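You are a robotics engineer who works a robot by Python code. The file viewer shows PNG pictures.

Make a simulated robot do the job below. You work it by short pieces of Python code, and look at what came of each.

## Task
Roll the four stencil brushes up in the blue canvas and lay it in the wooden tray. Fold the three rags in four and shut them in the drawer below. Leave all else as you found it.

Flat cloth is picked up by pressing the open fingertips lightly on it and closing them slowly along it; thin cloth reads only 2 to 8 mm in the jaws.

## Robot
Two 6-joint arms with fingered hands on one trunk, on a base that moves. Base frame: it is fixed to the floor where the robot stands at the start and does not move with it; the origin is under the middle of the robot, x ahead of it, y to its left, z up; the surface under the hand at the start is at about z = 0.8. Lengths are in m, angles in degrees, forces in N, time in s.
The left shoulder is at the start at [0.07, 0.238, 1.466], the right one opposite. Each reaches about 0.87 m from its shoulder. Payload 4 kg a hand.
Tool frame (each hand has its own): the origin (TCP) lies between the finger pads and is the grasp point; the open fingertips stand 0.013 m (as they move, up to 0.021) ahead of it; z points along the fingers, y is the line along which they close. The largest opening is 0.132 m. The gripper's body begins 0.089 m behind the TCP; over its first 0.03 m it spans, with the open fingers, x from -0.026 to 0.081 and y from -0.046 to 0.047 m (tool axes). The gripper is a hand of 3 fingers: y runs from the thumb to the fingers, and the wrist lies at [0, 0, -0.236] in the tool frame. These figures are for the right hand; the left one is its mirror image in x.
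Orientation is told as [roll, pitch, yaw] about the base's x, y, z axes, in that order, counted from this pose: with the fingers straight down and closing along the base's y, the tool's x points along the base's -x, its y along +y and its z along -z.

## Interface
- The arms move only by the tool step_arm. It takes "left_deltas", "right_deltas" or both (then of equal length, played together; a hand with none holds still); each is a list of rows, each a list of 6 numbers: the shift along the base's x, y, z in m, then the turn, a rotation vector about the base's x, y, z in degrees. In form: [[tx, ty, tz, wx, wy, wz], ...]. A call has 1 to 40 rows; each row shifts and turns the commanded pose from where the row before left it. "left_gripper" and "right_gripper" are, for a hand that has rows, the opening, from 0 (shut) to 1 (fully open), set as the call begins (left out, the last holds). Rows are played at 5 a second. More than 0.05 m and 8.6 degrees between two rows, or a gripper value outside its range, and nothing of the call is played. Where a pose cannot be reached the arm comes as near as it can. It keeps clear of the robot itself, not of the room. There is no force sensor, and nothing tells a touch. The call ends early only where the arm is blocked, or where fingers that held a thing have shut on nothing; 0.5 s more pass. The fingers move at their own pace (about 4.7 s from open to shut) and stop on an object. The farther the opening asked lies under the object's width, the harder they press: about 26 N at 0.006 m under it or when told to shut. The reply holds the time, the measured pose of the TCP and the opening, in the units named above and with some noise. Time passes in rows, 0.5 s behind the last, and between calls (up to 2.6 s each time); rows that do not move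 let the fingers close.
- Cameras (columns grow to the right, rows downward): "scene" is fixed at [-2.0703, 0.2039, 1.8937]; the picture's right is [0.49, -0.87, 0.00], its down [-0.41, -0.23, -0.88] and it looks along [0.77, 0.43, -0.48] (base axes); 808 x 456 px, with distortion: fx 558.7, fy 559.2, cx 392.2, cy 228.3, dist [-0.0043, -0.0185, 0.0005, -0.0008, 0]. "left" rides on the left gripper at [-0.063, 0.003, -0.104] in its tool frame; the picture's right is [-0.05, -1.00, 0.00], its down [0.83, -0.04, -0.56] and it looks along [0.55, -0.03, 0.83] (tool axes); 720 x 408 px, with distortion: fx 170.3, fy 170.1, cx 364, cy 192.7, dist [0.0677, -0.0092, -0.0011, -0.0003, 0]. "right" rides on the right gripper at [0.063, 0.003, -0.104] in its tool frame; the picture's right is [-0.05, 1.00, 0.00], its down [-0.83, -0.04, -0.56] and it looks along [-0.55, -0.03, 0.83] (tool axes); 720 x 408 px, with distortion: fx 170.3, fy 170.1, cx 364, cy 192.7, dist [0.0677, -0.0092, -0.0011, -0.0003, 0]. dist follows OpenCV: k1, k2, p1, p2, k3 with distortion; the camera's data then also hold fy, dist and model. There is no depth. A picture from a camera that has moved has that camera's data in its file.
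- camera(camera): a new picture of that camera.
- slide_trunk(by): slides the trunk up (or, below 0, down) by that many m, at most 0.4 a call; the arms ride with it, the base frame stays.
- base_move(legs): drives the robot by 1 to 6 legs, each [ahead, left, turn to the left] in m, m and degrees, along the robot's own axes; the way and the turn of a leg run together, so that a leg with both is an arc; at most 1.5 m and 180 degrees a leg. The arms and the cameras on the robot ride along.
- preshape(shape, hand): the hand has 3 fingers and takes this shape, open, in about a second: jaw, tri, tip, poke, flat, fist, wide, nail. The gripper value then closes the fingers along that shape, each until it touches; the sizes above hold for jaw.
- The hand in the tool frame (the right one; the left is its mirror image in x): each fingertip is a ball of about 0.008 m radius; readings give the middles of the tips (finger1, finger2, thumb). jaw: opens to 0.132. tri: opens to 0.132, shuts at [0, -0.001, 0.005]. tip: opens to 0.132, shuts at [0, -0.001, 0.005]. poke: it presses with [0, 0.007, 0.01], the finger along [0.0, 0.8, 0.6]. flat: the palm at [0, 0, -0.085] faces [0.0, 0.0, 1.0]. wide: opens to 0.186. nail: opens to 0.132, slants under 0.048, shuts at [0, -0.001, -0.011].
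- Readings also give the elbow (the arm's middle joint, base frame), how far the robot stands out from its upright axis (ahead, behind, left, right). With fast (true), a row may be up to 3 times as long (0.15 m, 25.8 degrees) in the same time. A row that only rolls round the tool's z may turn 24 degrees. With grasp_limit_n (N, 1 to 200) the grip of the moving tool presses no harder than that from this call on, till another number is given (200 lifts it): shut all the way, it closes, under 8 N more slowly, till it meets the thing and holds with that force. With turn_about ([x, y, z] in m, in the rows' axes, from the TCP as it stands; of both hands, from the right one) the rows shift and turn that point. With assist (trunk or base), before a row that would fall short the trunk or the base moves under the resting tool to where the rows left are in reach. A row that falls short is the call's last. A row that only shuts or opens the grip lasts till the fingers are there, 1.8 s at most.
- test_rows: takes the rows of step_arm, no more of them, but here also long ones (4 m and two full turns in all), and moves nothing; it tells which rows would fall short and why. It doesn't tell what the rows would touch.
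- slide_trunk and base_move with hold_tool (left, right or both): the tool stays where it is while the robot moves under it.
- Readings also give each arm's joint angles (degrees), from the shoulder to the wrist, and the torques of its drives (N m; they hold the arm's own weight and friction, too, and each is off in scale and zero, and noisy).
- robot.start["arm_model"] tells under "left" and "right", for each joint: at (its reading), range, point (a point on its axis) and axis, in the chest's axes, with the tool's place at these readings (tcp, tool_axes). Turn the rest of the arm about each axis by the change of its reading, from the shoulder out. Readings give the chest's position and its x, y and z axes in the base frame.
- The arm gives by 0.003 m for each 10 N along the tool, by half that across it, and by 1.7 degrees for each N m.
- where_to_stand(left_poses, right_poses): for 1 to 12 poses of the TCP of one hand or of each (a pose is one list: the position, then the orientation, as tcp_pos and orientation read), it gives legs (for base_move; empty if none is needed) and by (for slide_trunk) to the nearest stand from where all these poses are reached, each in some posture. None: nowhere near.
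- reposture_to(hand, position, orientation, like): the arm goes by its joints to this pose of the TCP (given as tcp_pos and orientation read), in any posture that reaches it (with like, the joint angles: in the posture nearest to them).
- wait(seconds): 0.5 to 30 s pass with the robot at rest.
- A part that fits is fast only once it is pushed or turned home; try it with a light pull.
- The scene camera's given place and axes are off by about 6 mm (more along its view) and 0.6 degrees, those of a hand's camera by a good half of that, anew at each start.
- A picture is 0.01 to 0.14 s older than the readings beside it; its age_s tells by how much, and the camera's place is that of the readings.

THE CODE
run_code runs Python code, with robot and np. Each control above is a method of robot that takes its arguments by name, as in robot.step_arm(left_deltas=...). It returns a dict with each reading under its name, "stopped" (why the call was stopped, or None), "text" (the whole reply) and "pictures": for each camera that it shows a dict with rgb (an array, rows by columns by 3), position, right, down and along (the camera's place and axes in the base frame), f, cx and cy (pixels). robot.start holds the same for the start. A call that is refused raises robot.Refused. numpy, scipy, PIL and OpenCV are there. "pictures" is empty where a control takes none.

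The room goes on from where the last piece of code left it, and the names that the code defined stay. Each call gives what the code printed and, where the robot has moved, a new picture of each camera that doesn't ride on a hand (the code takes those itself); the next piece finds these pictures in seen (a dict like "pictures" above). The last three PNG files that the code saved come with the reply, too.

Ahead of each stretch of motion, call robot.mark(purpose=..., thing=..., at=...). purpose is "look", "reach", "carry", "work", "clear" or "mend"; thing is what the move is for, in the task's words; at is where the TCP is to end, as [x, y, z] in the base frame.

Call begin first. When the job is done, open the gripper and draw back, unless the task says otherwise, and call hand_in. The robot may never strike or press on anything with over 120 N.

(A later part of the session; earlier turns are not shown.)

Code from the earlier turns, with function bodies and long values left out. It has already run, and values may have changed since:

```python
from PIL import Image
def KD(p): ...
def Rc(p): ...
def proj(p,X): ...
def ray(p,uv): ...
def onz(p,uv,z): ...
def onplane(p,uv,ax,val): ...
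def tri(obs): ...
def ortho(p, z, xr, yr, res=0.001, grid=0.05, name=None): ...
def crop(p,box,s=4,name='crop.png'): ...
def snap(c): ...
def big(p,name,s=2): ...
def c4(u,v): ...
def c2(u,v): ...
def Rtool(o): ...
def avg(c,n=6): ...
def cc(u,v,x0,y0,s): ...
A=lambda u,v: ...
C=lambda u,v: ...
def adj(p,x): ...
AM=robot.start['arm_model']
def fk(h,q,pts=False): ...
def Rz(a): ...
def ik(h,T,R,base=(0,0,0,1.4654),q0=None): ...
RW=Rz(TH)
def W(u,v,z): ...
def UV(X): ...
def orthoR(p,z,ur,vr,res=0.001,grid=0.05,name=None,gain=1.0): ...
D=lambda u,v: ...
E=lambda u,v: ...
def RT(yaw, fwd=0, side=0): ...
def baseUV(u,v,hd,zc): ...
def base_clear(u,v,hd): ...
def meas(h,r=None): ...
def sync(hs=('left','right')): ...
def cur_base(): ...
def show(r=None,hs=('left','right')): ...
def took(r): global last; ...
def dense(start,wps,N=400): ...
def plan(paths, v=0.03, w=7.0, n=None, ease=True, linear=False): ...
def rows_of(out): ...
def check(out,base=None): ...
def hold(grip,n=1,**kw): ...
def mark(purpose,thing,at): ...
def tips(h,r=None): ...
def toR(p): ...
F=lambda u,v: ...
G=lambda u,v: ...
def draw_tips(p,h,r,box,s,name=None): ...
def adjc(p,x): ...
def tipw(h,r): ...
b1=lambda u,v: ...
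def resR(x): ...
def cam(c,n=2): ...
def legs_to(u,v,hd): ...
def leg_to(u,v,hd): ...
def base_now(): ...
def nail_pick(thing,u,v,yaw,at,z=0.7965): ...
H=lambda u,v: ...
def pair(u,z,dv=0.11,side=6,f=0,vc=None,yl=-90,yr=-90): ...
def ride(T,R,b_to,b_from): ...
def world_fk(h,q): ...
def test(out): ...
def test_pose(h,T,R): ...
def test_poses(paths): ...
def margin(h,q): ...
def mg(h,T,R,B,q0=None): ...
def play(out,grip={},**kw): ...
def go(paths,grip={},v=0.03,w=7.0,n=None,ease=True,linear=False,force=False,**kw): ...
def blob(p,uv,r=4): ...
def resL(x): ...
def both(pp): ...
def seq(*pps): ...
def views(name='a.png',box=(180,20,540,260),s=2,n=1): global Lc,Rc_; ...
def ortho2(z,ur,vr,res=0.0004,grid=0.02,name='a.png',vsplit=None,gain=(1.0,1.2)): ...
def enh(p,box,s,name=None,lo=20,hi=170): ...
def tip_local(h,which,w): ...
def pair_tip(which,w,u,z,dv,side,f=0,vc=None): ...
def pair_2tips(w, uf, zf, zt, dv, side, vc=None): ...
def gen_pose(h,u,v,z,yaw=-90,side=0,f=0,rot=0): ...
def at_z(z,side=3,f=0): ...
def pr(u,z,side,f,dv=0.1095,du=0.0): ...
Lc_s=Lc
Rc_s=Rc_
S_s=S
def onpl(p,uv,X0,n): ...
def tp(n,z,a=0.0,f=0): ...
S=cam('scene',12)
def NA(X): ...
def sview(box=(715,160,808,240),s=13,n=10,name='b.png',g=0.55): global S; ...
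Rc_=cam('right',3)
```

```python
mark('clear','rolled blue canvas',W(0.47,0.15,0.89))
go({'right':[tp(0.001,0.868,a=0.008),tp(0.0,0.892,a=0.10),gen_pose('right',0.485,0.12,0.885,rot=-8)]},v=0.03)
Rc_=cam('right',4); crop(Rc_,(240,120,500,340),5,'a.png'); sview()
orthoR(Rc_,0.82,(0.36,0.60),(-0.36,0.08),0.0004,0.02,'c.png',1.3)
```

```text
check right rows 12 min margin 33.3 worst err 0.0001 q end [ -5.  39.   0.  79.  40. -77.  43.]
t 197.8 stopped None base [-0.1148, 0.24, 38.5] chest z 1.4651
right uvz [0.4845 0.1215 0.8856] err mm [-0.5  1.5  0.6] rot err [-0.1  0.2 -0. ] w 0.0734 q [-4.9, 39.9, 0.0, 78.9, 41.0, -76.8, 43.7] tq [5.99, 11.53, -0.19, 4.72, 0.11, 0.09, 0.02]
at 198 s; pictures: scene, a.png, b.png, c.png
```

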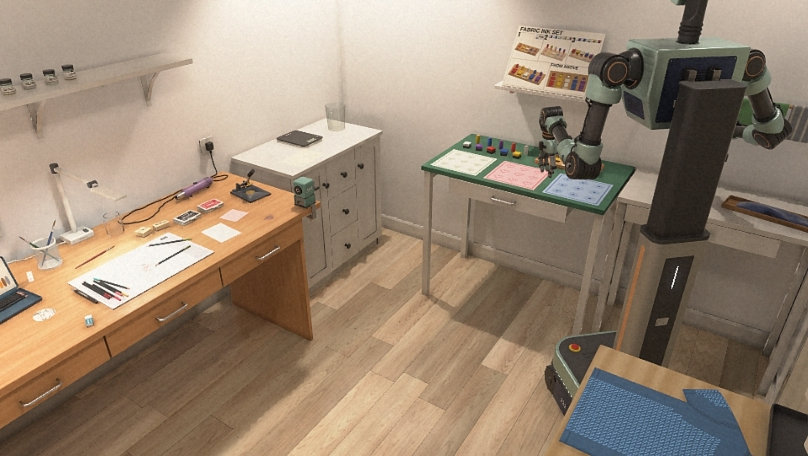

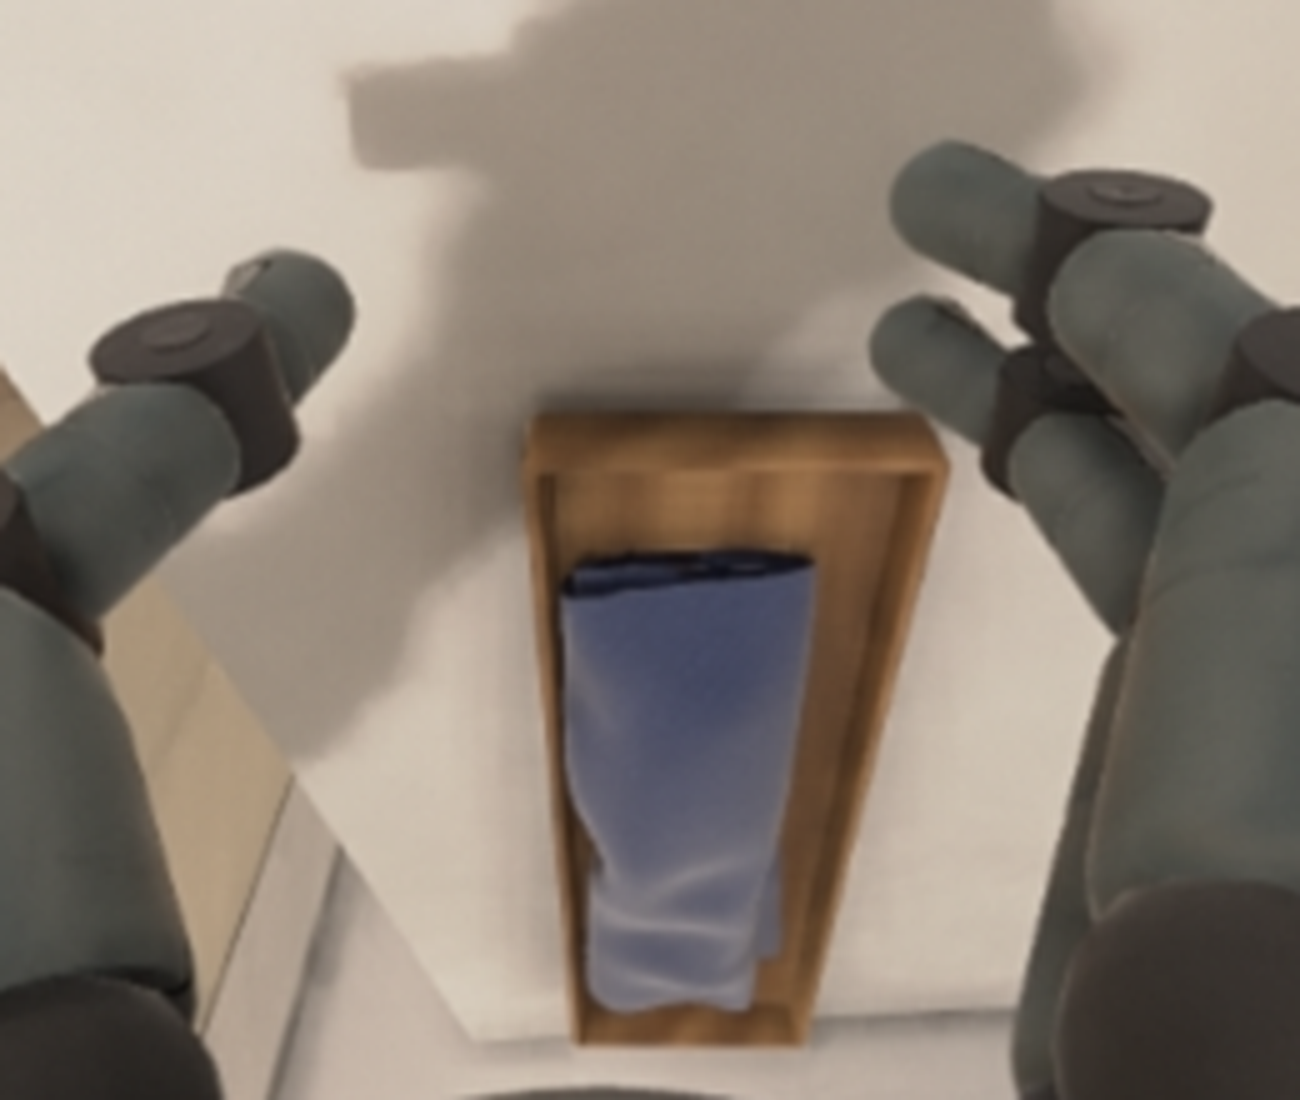

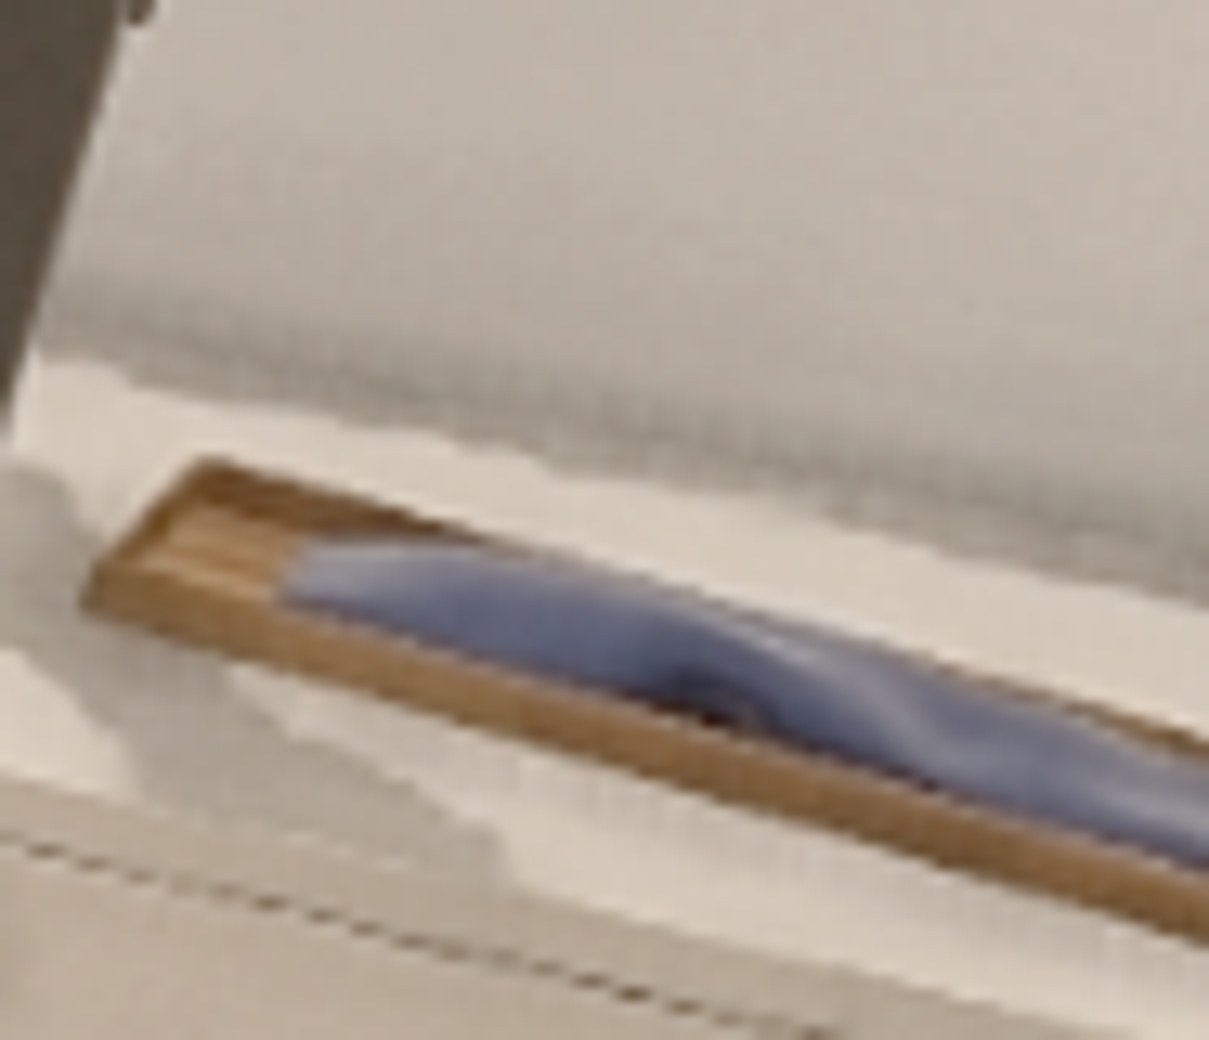

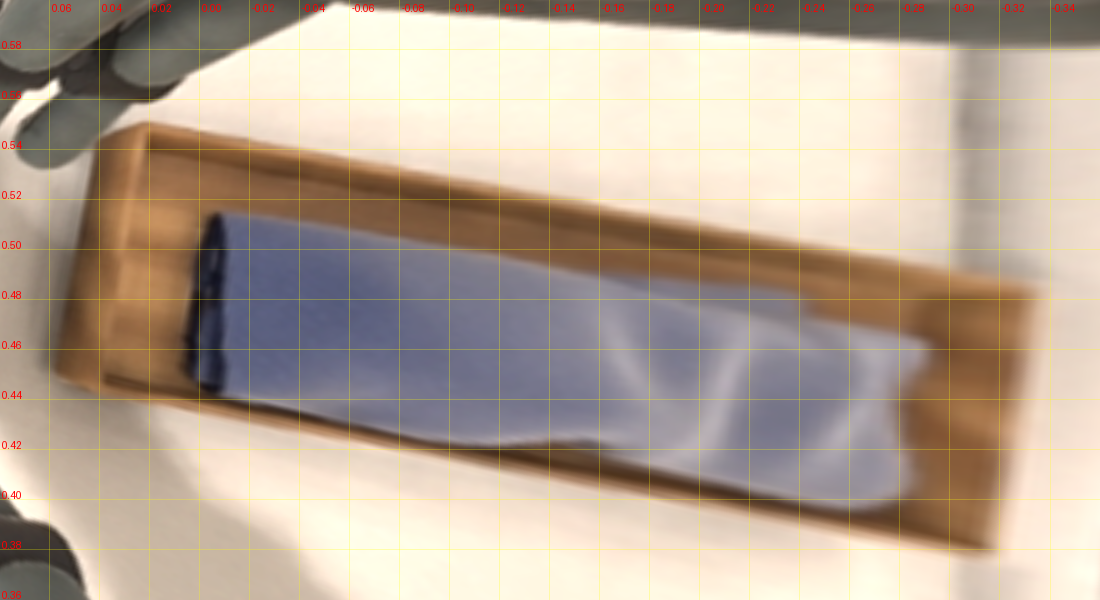

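```python
Rc_=cam('right',16)
im=np.clip((Rc_['rgb'][222:248,346:410].astype(float)/255)**0.5*420-70,0,255).astype(np.uint8)
Image.fromarray(im).resize((64*20,26*20),Image.BICUBIC).save('a.png')
Image.fromarray(Rc_['rgb']).resize((1440,816),Image.LANCZOS).save('b.png')
# drawer measurements from the pictures taken at this stand
crop(Lc_s,(200,100,300,200),10,'c.png')
```

```text
at 198 s; pictures: a.png, b.png, c.png
```

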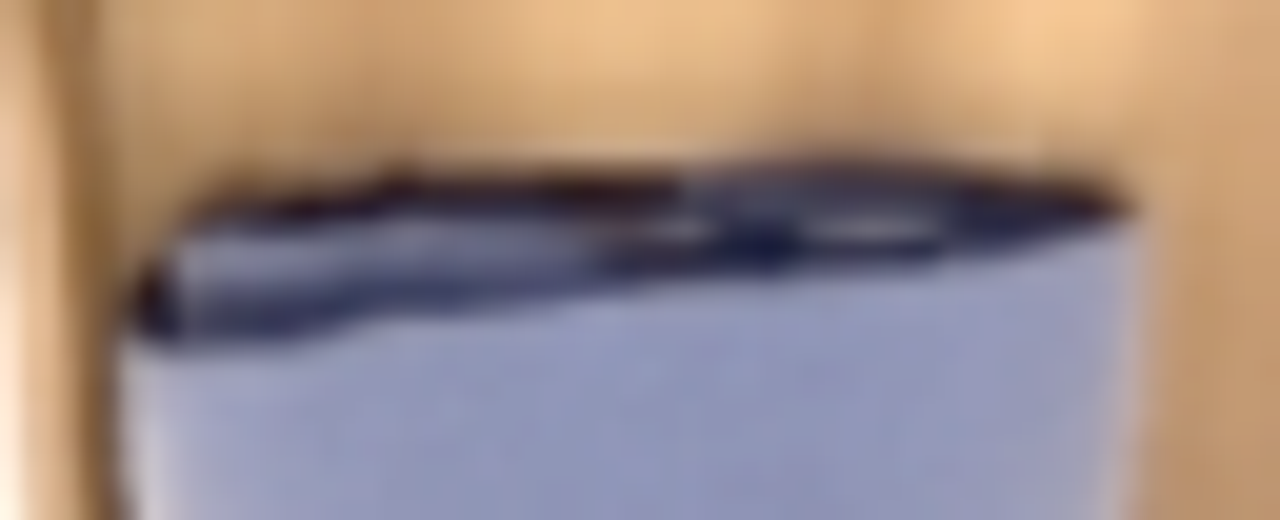

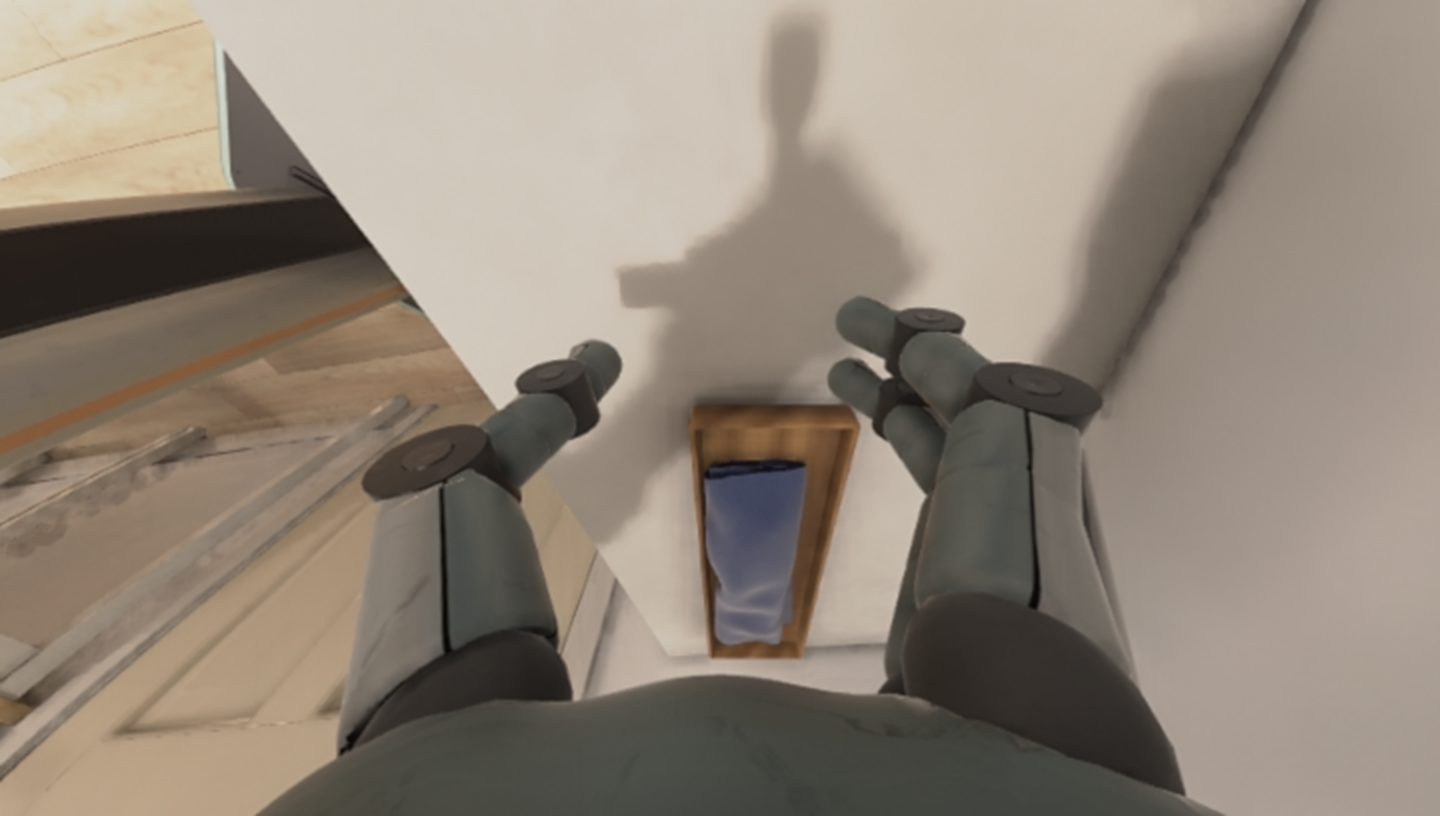

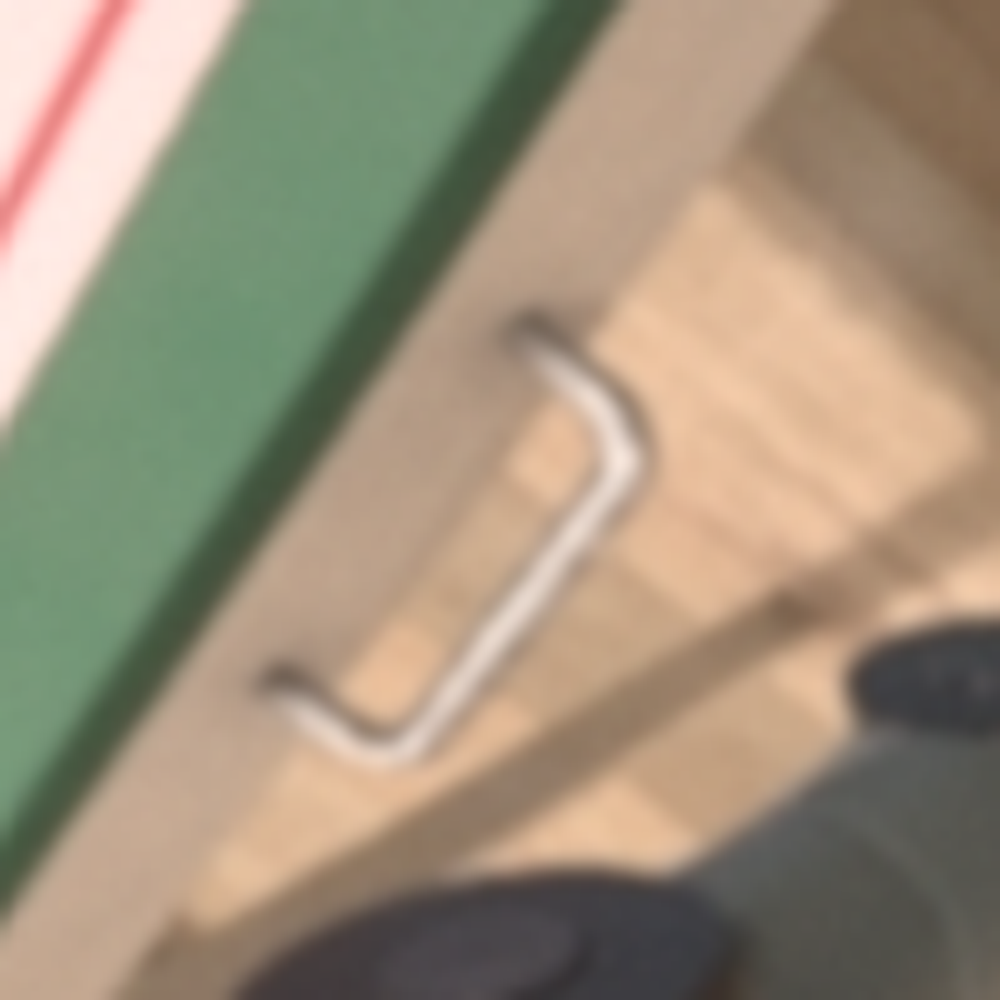

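```python
def T2(a,b):
    X,e=tri([a,b]); return np.round(UV(X),4),e
print('post R',T2((Lc_s,(252.0,132.7)),(S_s,(514.2,201.2))))
print('post L',T2((Lc_s,(227.3,167.5)),(S_s,(492.3,196.5))))
print('front RB',T2((Lc_s,(331.0,25.5)),(S_s,(564.8,222.0))))
for z in (0.715,0.72,0.725,0.73):
    print(z,[np.round(UV(onz(Lc_s,p,z)),4) for p in [(252,132.7),(227.3,167.5),(259.5,149.5),(243,171)]])
print('front LB',np.round(UV(onpl(S_s,(448.7,192.0),W(0.145,0,0),RW[:,0])),3),'RB',np.round(UV(onpl(S_s,(564.8,222.0),W(0.145,0,0),RW[:,0])),3))
print('table edge',[np.round(UV(onz(Lc_s,p,0.80)),4) for p in [(136,273),(311,0),(222,150)]])
orthoR(Lc_s,0.801,(0.10,0.50),(0.62,1.40),0.0006,0.05,'a.png',0.85)
orthoR(Rc_s,0.801,(0.10,0.65),(0.42,0.95),0.0006,0.05,'b.png',1.0)
orthoR(S_s,0.801,(0.08,0.72),(0.42,1.42),0.0008,0.05,'c.png',1.2)
```

```text
post R (array([0.1499, 0.8526, 0.7322]), [array([-0.,  0.]), array([0., 0.])])
post L (array([0.1512, 0.9639, 0.7278]), [array([ 0.8, -0.6]), array([-0.2, -0.3])])
front RB (array([0.1529, 0.6129, 0.693 ]), [array([ 0.5, -2. ]), array([-0.6,  0. ])])
0.715 [array([0.1557, 0.863 , 0.715 ]), array([0.1561, 0.9782, 0.715 ]), array([0.1273, 0.8841, 0.715 ]), array([0.1276, 0.9597, 0.715 ])]
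0.72 [array([0.154, 0.86 , 0.72 ]), array([0.1544, 0.9736, 0.72  ]), array([0.126 , 0.8808, 0.72  ]), array([0.1262, 0.9554, 0.72  ])]
0.725 [array([0.1523, 0.8569, 0.725 ]), array([0.1527, 0.969 , 0.725 ]), array([0.1246, 0.8775, 0.725 ]), array([0.1249, 0.9511, 0.725 ])]
0.73 [array([0.1506, 0.8539, 0.73  ]), array([0.151 , 0.9644, 0.73  ]), array([0.1233, 0.8741, 0.73  ]), array([0.1236, 0.9467, 0.73  ])]
front LB [0.145 1.19  0.693] RB [0.145 0.608 0.698]
table edge [array([0.1492, 1.3506, 0.8   ]), array([0.148, 0.621, 0.8  ]), array([0.1471, 0.8756, 0.8   ])]
at 198 s; pictures: a.png, b.png, c.png
```

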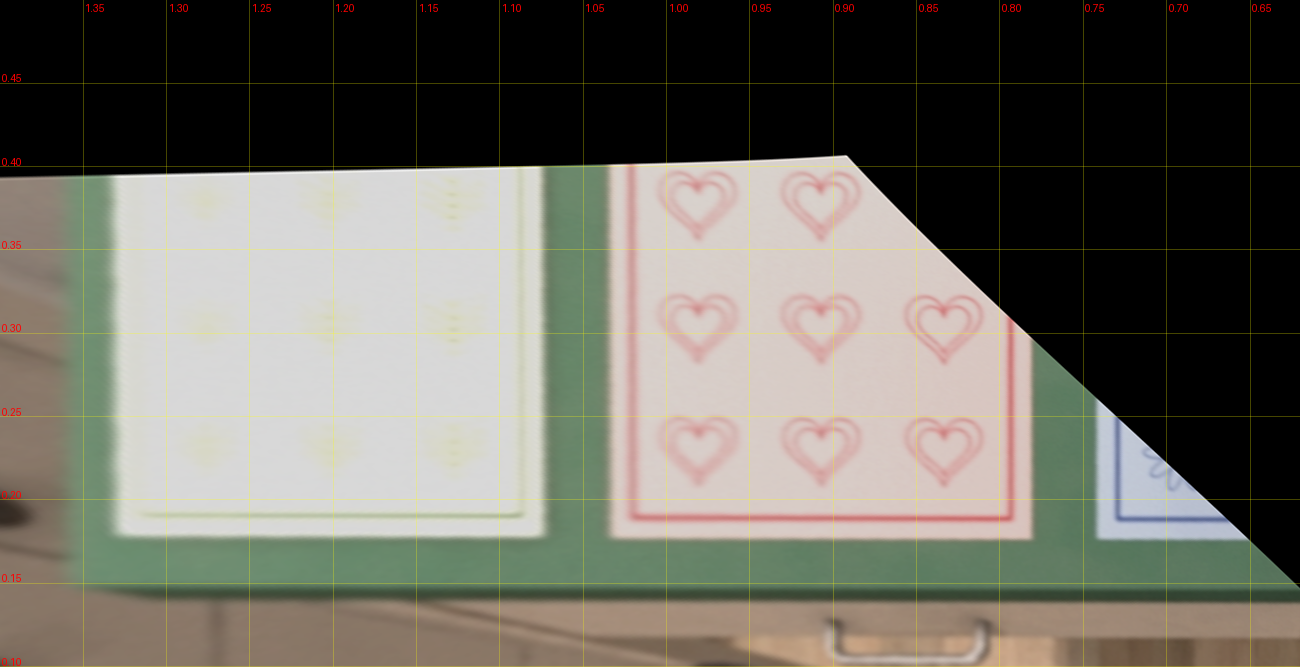

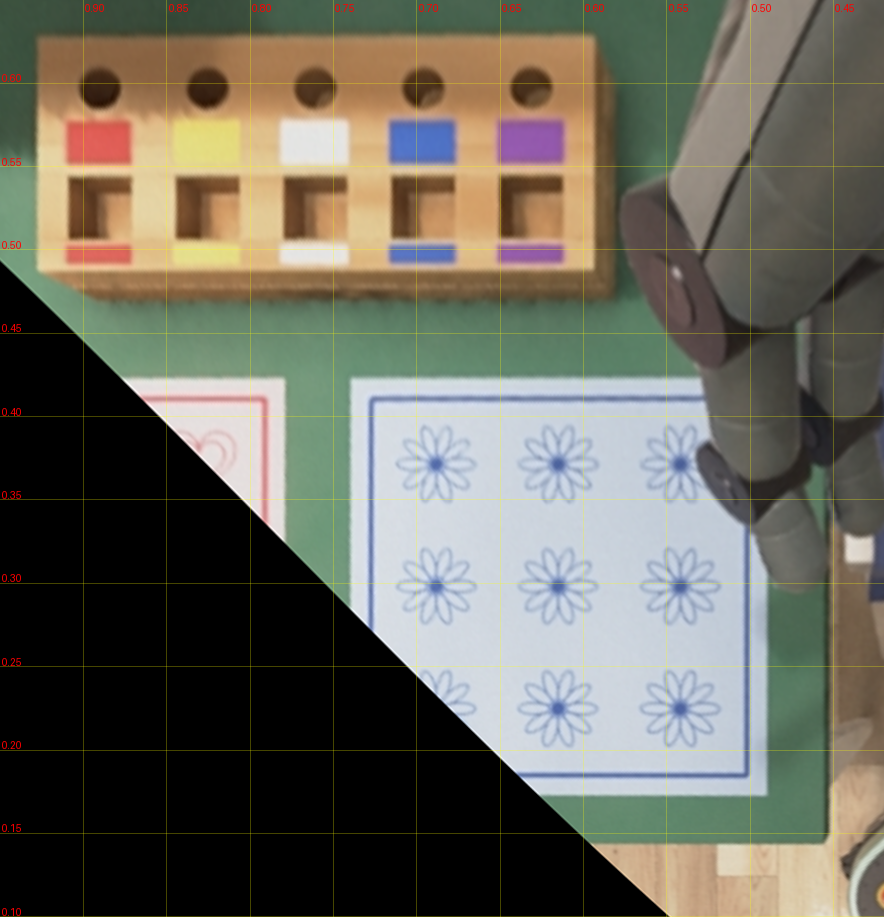

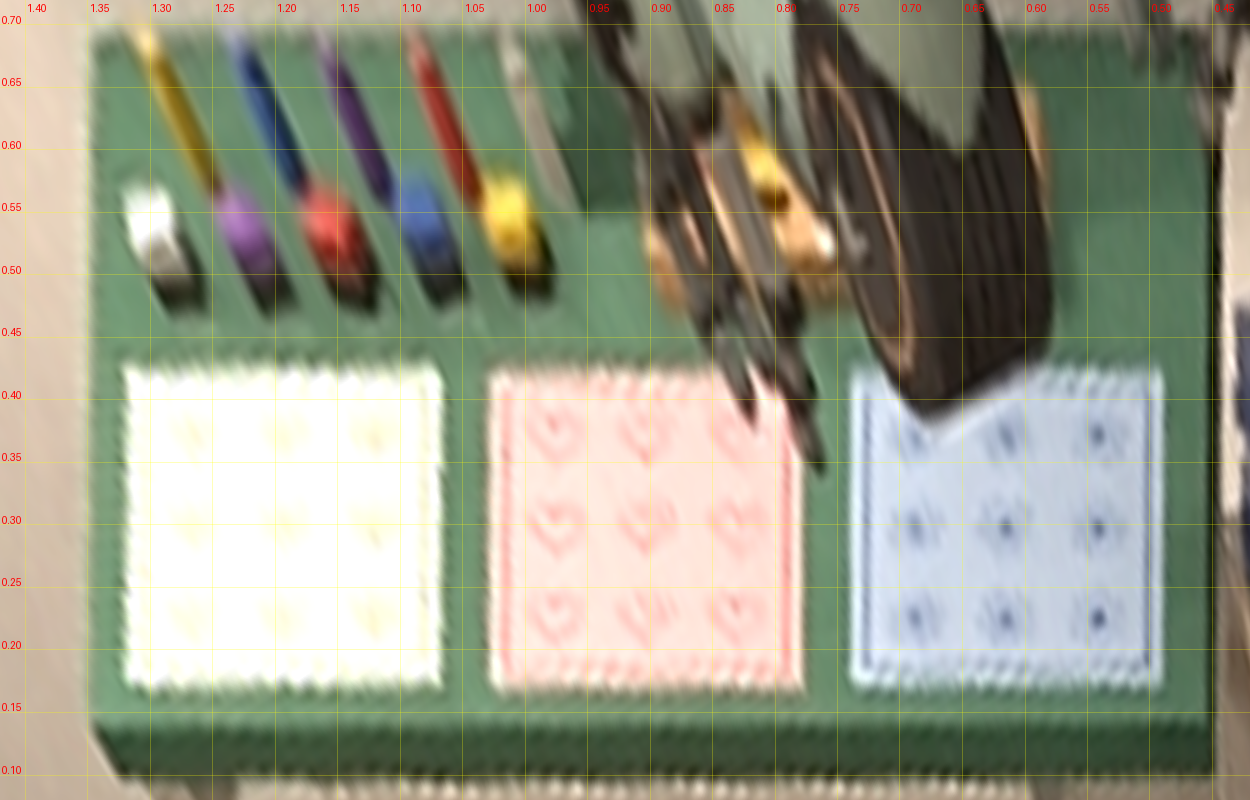

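```python
for h in ('left','right'): print(h,[j['range'] for j in robot.start['arm_model'][h]['joints']] if 'joints' in robot.start['arm_model'][h] else robot.start['arm_model'][h].keys())
def rp(vc,u,z,side,f,dv=0.103): return {'left':gen_pose('left',u,vc+dv,z,side=side,f=f),'right':gen_pose('right',u,vc-dv,z,side=side,f=f)}
def mg2(pp,B): return [float(mg(h,*pp[h],B)) for h in ('left','right')]
for zc in (1.34,1.38,1.42,1.466):
  for ub in (-0.18,-0.22,-0.26):
    B=baseUV(ub,0.615-0.005,0,zc)
    out=[]
    for nm,(u,z,f) in dict(pinch=(0.298,0.814,3),top=(0.41,0.94,12),end=(0.27,0.815,35)).items():
        s=next((s for s in range(0,30,2) if min(mg2(rp(0.615,u,z,s,f),B))>=2.5),None)
        out.append((nm,s))
    print(zc,ub,out)
```

```text
left dict_keys(['at', 'range', 'point', 'axis', 'slides', 'tcp', 'tool_axes'])
right dict_keys(['at', 'range', 'point', 'axis', 'slides', 'tcp', 'tool_axes'])
1.34 -0.18 [('pinch', 22), ('top', 18), ('end', 26)]
1.34 -0.22 [('pinch', 20), ('top', 10), ('end', 24)]
1.34 -0.26 [('pinch', 16), ('top', 2), ('end', 22)]
1.38 -0.18 [('pinch', 20), ('top', 18), ('end', 24)]
1.38 -0.22 [('pinch', 20), ('top', 10), ('end', 22)]
1.38 -0.26 [('pinch', 12), ('top', 0), ('end', 22)]
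1.42 -0.18 [('pinch', 20), ('top', 18), ('end', 22)]
1.42 -0.22 [('pinch', 18), ('top', 8), ('end', 22)]
1.42 -0.26 [('pinch', 8), ('top', 0), ('end', 20)]
1.466 -0.18 [('pinch', 18), ('top', 16), ('end', 20)]
1.466 -0.22 [('pinch', 12), ('top', 6), ('end', 20)]
1.466 -0.26 [('pinch', None), ('top', 0), ('end', 18)]
at 198 s; pictures: none, as the robot has not moved
```

```python
for zc in (1.38,1.40,1.42):
  for ub in (-0.26,-0.275,-0.29,-0.305):
    B=baseUV(ub,0.615-0.005,0,zc)
    out=[]
    for nm,(u,z,f) in dict(pinch=(0.298,0.814,3),top=(0.41,0.94,22),end=(0.28,0.815,35)).items():
        s=next((s for s in range(0,30,2) if min(mg2(rp(0.615,u,z,s,f),B))>=2.5),None)
        out.append((nm,s, None if s is None else int(ik('left',*rp(0.615,u,z,s,f)['left'],B)[0][3])))
    print(zc,ub,out)
print(AM['left']['range'])
for nm,p,z in [('cab floor corner',(378,240),0.0),('desk foot',(312,339),0.0),('cab top corner',(382,131),0.85),('desk corner',(309,215),0.76)]:
    print(nm,np.round(UV(onz(S_s,p,z)),3))
```

```text
1.38 -0.26 [('pinch', 12, 57), ('top', 10, 66), ('end', 22, 82)]
1.38 -0.275 [('pinch', 8, 50), ('top', 6, 60), ('end', 20, 79)]
1.38 -0.29 [('pinch', 4, 42), ('top', 2, 52), ('end', 20, 76)]
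1.38 -0.305 [('pinch', 0, 30), ('top', 0, 44), ('end', 20, 73)]
1.4 -0.26 [('pinch', 10, 51), ('top', 8, 62), ('end', 20, 78)]
1.4 -0.275 [('pinch', 6, 44), ('top', 6, 56), ('end', 20, 75)]
1.4 -0.29 [('pinch', 0, 31), ('top', 0, 47), ('end', 20, 71)]
1.4 -0.305 [('pinch', 4, 18), ('top', 0, 39), ('end', 18, 68)]
1.42 -0.26 [('pinch', 8, 44), ('top', 8, 58), ('end', 20, 73)]
1.42 -0.275 [('pinch', 2, 33), ('top', 4, 51), ('end', 20, 69)]
1.42 -0.29 [('pinch', 2, 17), ('top', 0, 42), ('end', 18, 66)]
1.42 -0.305 [('pinch', None, None), ('top', 0, 32), ('end', 18, 62)]
[[-66.0, 170.0], [-23.0, 147.0], [0.0, 0.0], [2.0, 144.0], [-164.0, 164.0], [-115.0, 115.0], [-172.0, 172.0]]
cab floor corner [0.53  1.895 0.   ]
desk foot [-0.468  1.614  0.   ]
cab top corner [0.334 1.715 0.85 ]
desk corner [-0.506  1.524  0.76 ]
at 198 s; pictures: none, as the robot has not moved
```

```python
UR=0.298; VR=dict(blue=0.615,pink=0.904,cream=1.193)
mark('reach','blue rag',W(UR,VR['blue']-0.103,0.814))
r=took(robot.preshape(shape='jaw',hand='right'))
r=took(robot.base_move(legs=[leg_to(-0.278,0.611,0)])); sync(); print(r['stopped'],base_now())
pp=rp(VR['blue'],UR,0.93,6,3)
print(mg2(pp,cur_base()))
mid={'left':gen_pose('left',0.22,0.77,0.96,side=6,f=3),'right':gen_pose('right',0.20,0.36,0.93,side=3,f=2,rot=-20)}
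go(seq(mid,pp),grip={'left':0.036,'right':0.036},v=0.035)
r=took(robot.slide_trunk(by=-0.065)); sync(); show()
views('a.png',box=(120,0,600,330),s=2,n=2)
ortho2(0.801,(0.12,0.50),(0.44,0.80),res=0.0005,name='b.png',gain=(0.9,1.0))
```

```text
None [-0.2814  0.6153 -0.5   ]
[1.4, 3.5]
check left rows 16 min margin -1.0 worst err 0.0000 q end [ 30. -12.   0.  56.  -4. -84.   6.]
check right rows 16 min margin 3.2 worst err 0.0000 q end [ 31. -13.   0.  55.  -5. -83.   6.]
Traceback (most recent call last):
  File "code95", line 8, in <module>
    go(seq(mid,pp),grip={'left':0.036,'right':0.036},v=0.035)
    ~~^^^^^^^^^^^^^^^^^^^^^^^^^^^^^^^^^^^^^^^^^^^^^^^^^^^^^^^
  File "code41", line 24, in go
    if not t.startswith('every row') and not force: raise RuntimeError(t)
                                                    ^^^^^^^^^^^^^^^^^^^^^
RuntimeError: left hand would fall short: row 12, 13, 14, 15, 16 (row 12: the arm would meet the robot's body; short by 0.018 m and 0.0 degrees; another posture of the arm reaches the last pose; with assist the robot looks for a place from which the rows are in reach)
left fingertips at the last pose, as now bent (base frame): [[0.374, 0.683, 0.927], [0.376, 0.706, 0.924], [0.326, 0.698, 0.924]]
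right fingertips at the last pose, as now bent (base frame): [[0.41, 0.496, 0.931], [0.407, 0.473, 0.928], [0.261, 0.496, 0.923]]
at 201 s; pictures: scene
```

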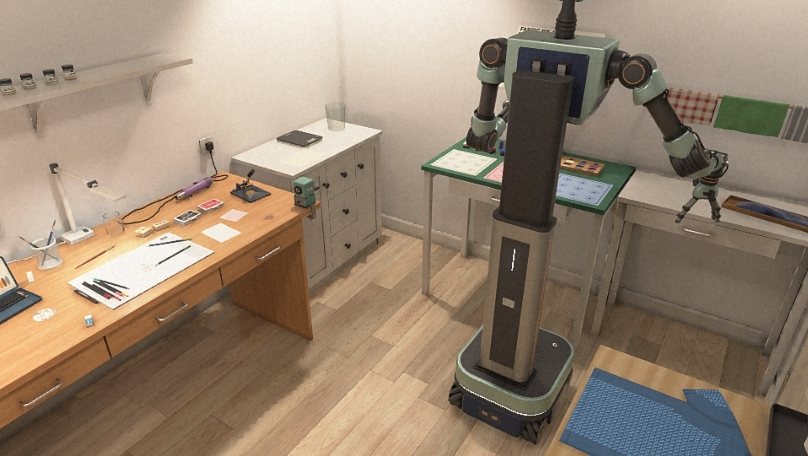

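```python
def min_side(h,vc,u,z,f,B,m=3.0,dv=0.103):
    return next((s for s in range(0,34) if mg(h,*rp(vc,u,z,s,f,dv)[h],B)>=m),None)
Bn=cur_base(); B40=(Bn[0],Bn[1],Bn[2],1.40)
print([ (nm,[min_side(h,0.615,u,z,f,B) for h in ('left','right')]) for nm,(u,z,f,B) in dict(pre=(UR,0.93,3,Bn),pinch=(UR,0.814,3,B40),lift=(0.32,0.88,8,B40),top=(0.39,0.928,18,B40),mid=(0.33,0.885,24,B40),end=(0.26,0.822,30,B40)).items()])
pp=rp(VR['blue'],UR,0.93,11,3)
mid={'left':gen_pose('left',0.24,0.80,0.96,side=8,f=3),'right':gen_pose('right',0.22,0.36,0.93,side=6,f=2,rot=-20)}
go(seq(mid,pp),grip={'left':0.036,'right':0.036},v=0.035)
r=took(robot.slide_trunk(by=-0.065)); sync(); show()
views('a.png',box=(120,0,600,330),s=2,n=2)
ortho2(0.801,(0.12,0.50),(0.44,0.80),res=0.0005,name='b.png',gain=(0.9,1.0))
```

```text
[('pre', [10, 5]), ('pinch', [5, 0]), ('lift', [11, 6]), ('top', [5, 0]), ('mid', [20, 18]), ('end', [21, 19])]
check left rows 16 min margin 3.4 worst err 0.0000 q end [ 30.  -9.   0.  57.   3. -83.   4.]
check right rows 16 min margin 5.6 worst err 0.0000 q end [ 30. -10.   0.  56.   2. -83.   4.]
t 205.8 stopped None base [-0.2345, 0.6351, -4.8] chest z 1.4651
left uvz [0.2978 0.7208 0.9292] err mm [-0.2  2.8 -0.8] rot err [-0.2 -0.  -0. ] w 0.0358 q [28.0, -9.4, 0.0, 60.2, 2.7, -84.4, 4.3] tq [13.84, -2.01, 0.3, 5.56, 0.26, 0.02, 0.09]
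right uvz [0.2975 0.5127 0.9307] err mm [-0.5  0.7  0.7] rot err [-0.2 -0.2 -0.2] w 0.0364 q [28.7, -10.8, 0.0, 59.0, 1.1, -83.9, 4.0] tq [14.89, -2.64, -0.14, 6.42, 0.21, 0.06, 0.01]
t 207.2 stopped None base [-0.2345, 0.6351, -4.8] chest z 1.3999
left uvz [0.298  0.7211 0.8644] err mm [0. 0. 0.] rot err [0. 0. 0.] w 0.0358 q [28.1, -9.3, 0.0, 60.1, 2.7, -84.5, 4.3] tq [14.6, -2.25, 0.32, 5.3, 0.31, 0.07, 0.07]
right uvz [0.2978 0.5135 0.866 ] err mm [0. 0. 0.] rot err [0. 0. 0.] w 0.0364 q [28.8, -10.8, 0.0, 58.9, 1.1, -83.9, 4.1] tq [15.42, -2.59, -0.2, 6.33, 0.23, 0.15, 0.01]
at 207 s; pictures: scene, a.png, b.png
```

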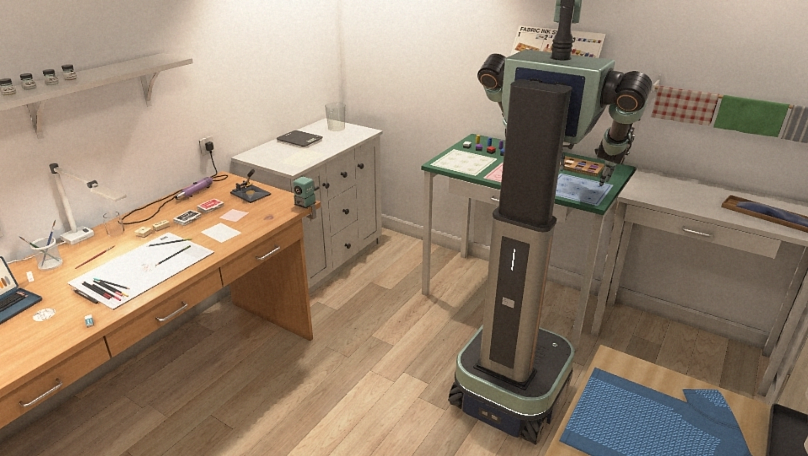

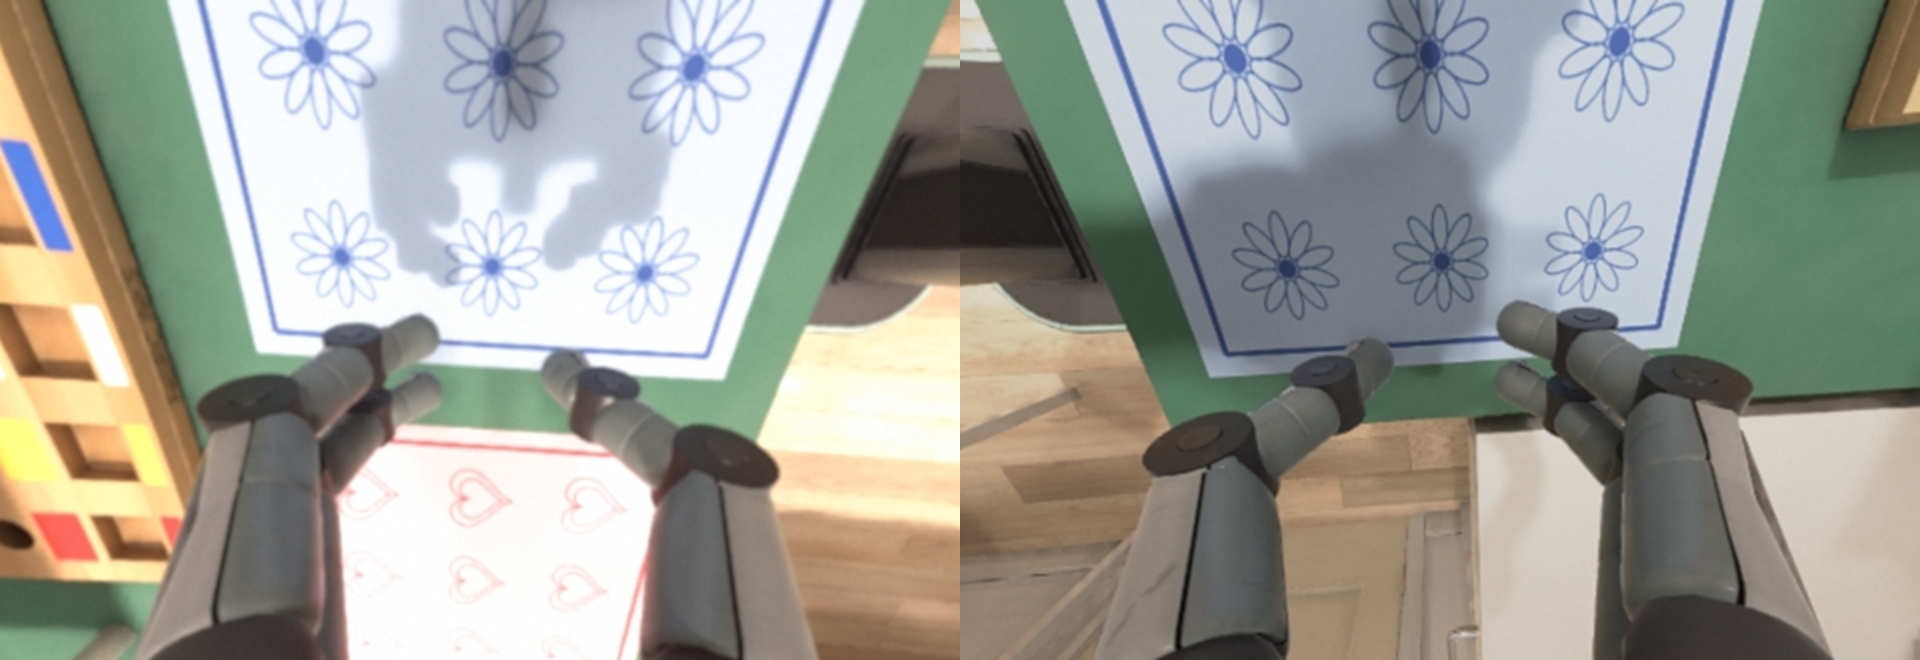

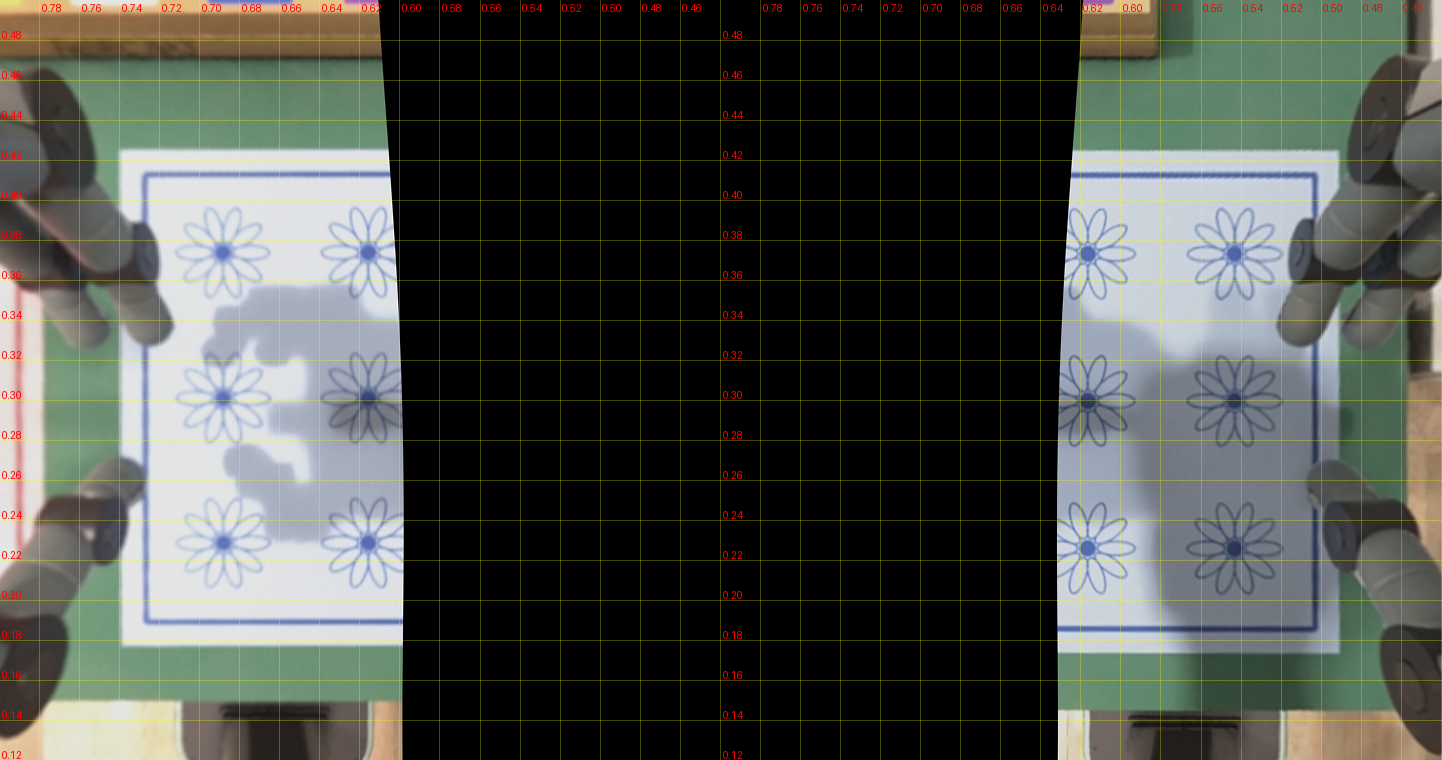

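```python
def rq(vc,uL,uR,z,sL,sR,f,dv=0.103): return {'left':gen_pose('left',uL,vc+dv,z,side=sL,f=f),'right':gen_pose('right',uR,vc-dv,z,side=sR,f=f)}
VCb=0.6155
go(seq(rq(VCb,0.3005,0.2997,0.83,8,7,2.7),rq(VCb,0.3005,0.2997,0.814,7,6,2.7)),v=0.014)
print(tips('left')); print(tips('right'))
hold({'left':0.0,'right':0.0},n=8,grasp_limit_n=15)
print(tips('left')); print(tips('right'))
views('a.png',box=(120,0,600,330),s=2,n=2)
ortho2(0.801,(0.12,0.50),(0.44,0.80),res=0.0005,name='b.png',gain=(0.9,1.0))
```

```text
check left rows 6 min margin 3.8 worst err 0.0000 q end [ 35. -10.   0.  39.  -2. -71.   6.]
check right rows 6 min margin 5.2 worst err 0.0000 q end [ 36. -11.   0.  37.  -4. -71.   7.]
t 208.7 stopped None base [-0.2345, 0.6351, -4.8] chest z 1.4001
left uvz [0.3002 0.7188 0.8154] err mm [-0.3  0.3  1.4] rot err [-0.1 -0.1 -0.3] w 0.0358 q [32.9, -10.2, 0.0, 43.4, -1.9, -73.2, 6.1] tq [13.83, -2.69, 0.32, 4.19, 0.21, 0.11, 0.12]
right uvz [0.2994 0.5128 0.8156] err mm [-0.3  0.3  1.6] rot err [0.2 0.1 0.1] w 0.0364 q [34.3, -11.3, 0.0, 40.8, -3.6, -72.4, 6.2] tq [14.63, -1.44, -0.22, 5.12, -0.11, 0.26, 0.03]
[[0.3255 0.7055 0.8128]
 [0.3267 0.7293 0.8106]
 [0.2734 0.7185 0.8104]]
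[[0.325  0.5256 0.813 ]
 [0.3245 0.5018 0.8102]
 [0.2728 0.5129 0.8106]]
t 211.8 stopped None base [-0.2345, 0.6351, -4.8] chest z 1.4
left uvz [0.3025 0.7184 0.8158] err mm [ 2.  -0.1  1.8] rot err [-0.  -0.3 -0.2] w 0.0 q [32.8, -10.3, 0.0, 43.8, -2.0, -73.1, 6.0] tq [10.92, -2.39, 0.34, 3.36, 0.21, -0.59, 0.13]
right uvz [0.302  0.5124 0.8155] err mm [ 2.3 -0.1  1.5] rot err [ 0.1 -0.3  0.2] w 0.0 q [34.2, -11.3, 0.0, 41.0, -3.8, -72.1, 6.2] tq [11.98, -2.39, -0.14, 4.49, 0.11, -0.6, 0.06]
[[0.3053 0.7053 0.8132]
 [0.3061 0.7303 0.8083]
 [0.3013 0.7181 0.8125]]
[[0.3025 0.5242 0.8119]
 [0.3033 0.5015 0.8088]
 [0.2986 0.5125 0.8107]]
at 212 s; pictures: scene, a.png, b.png
```

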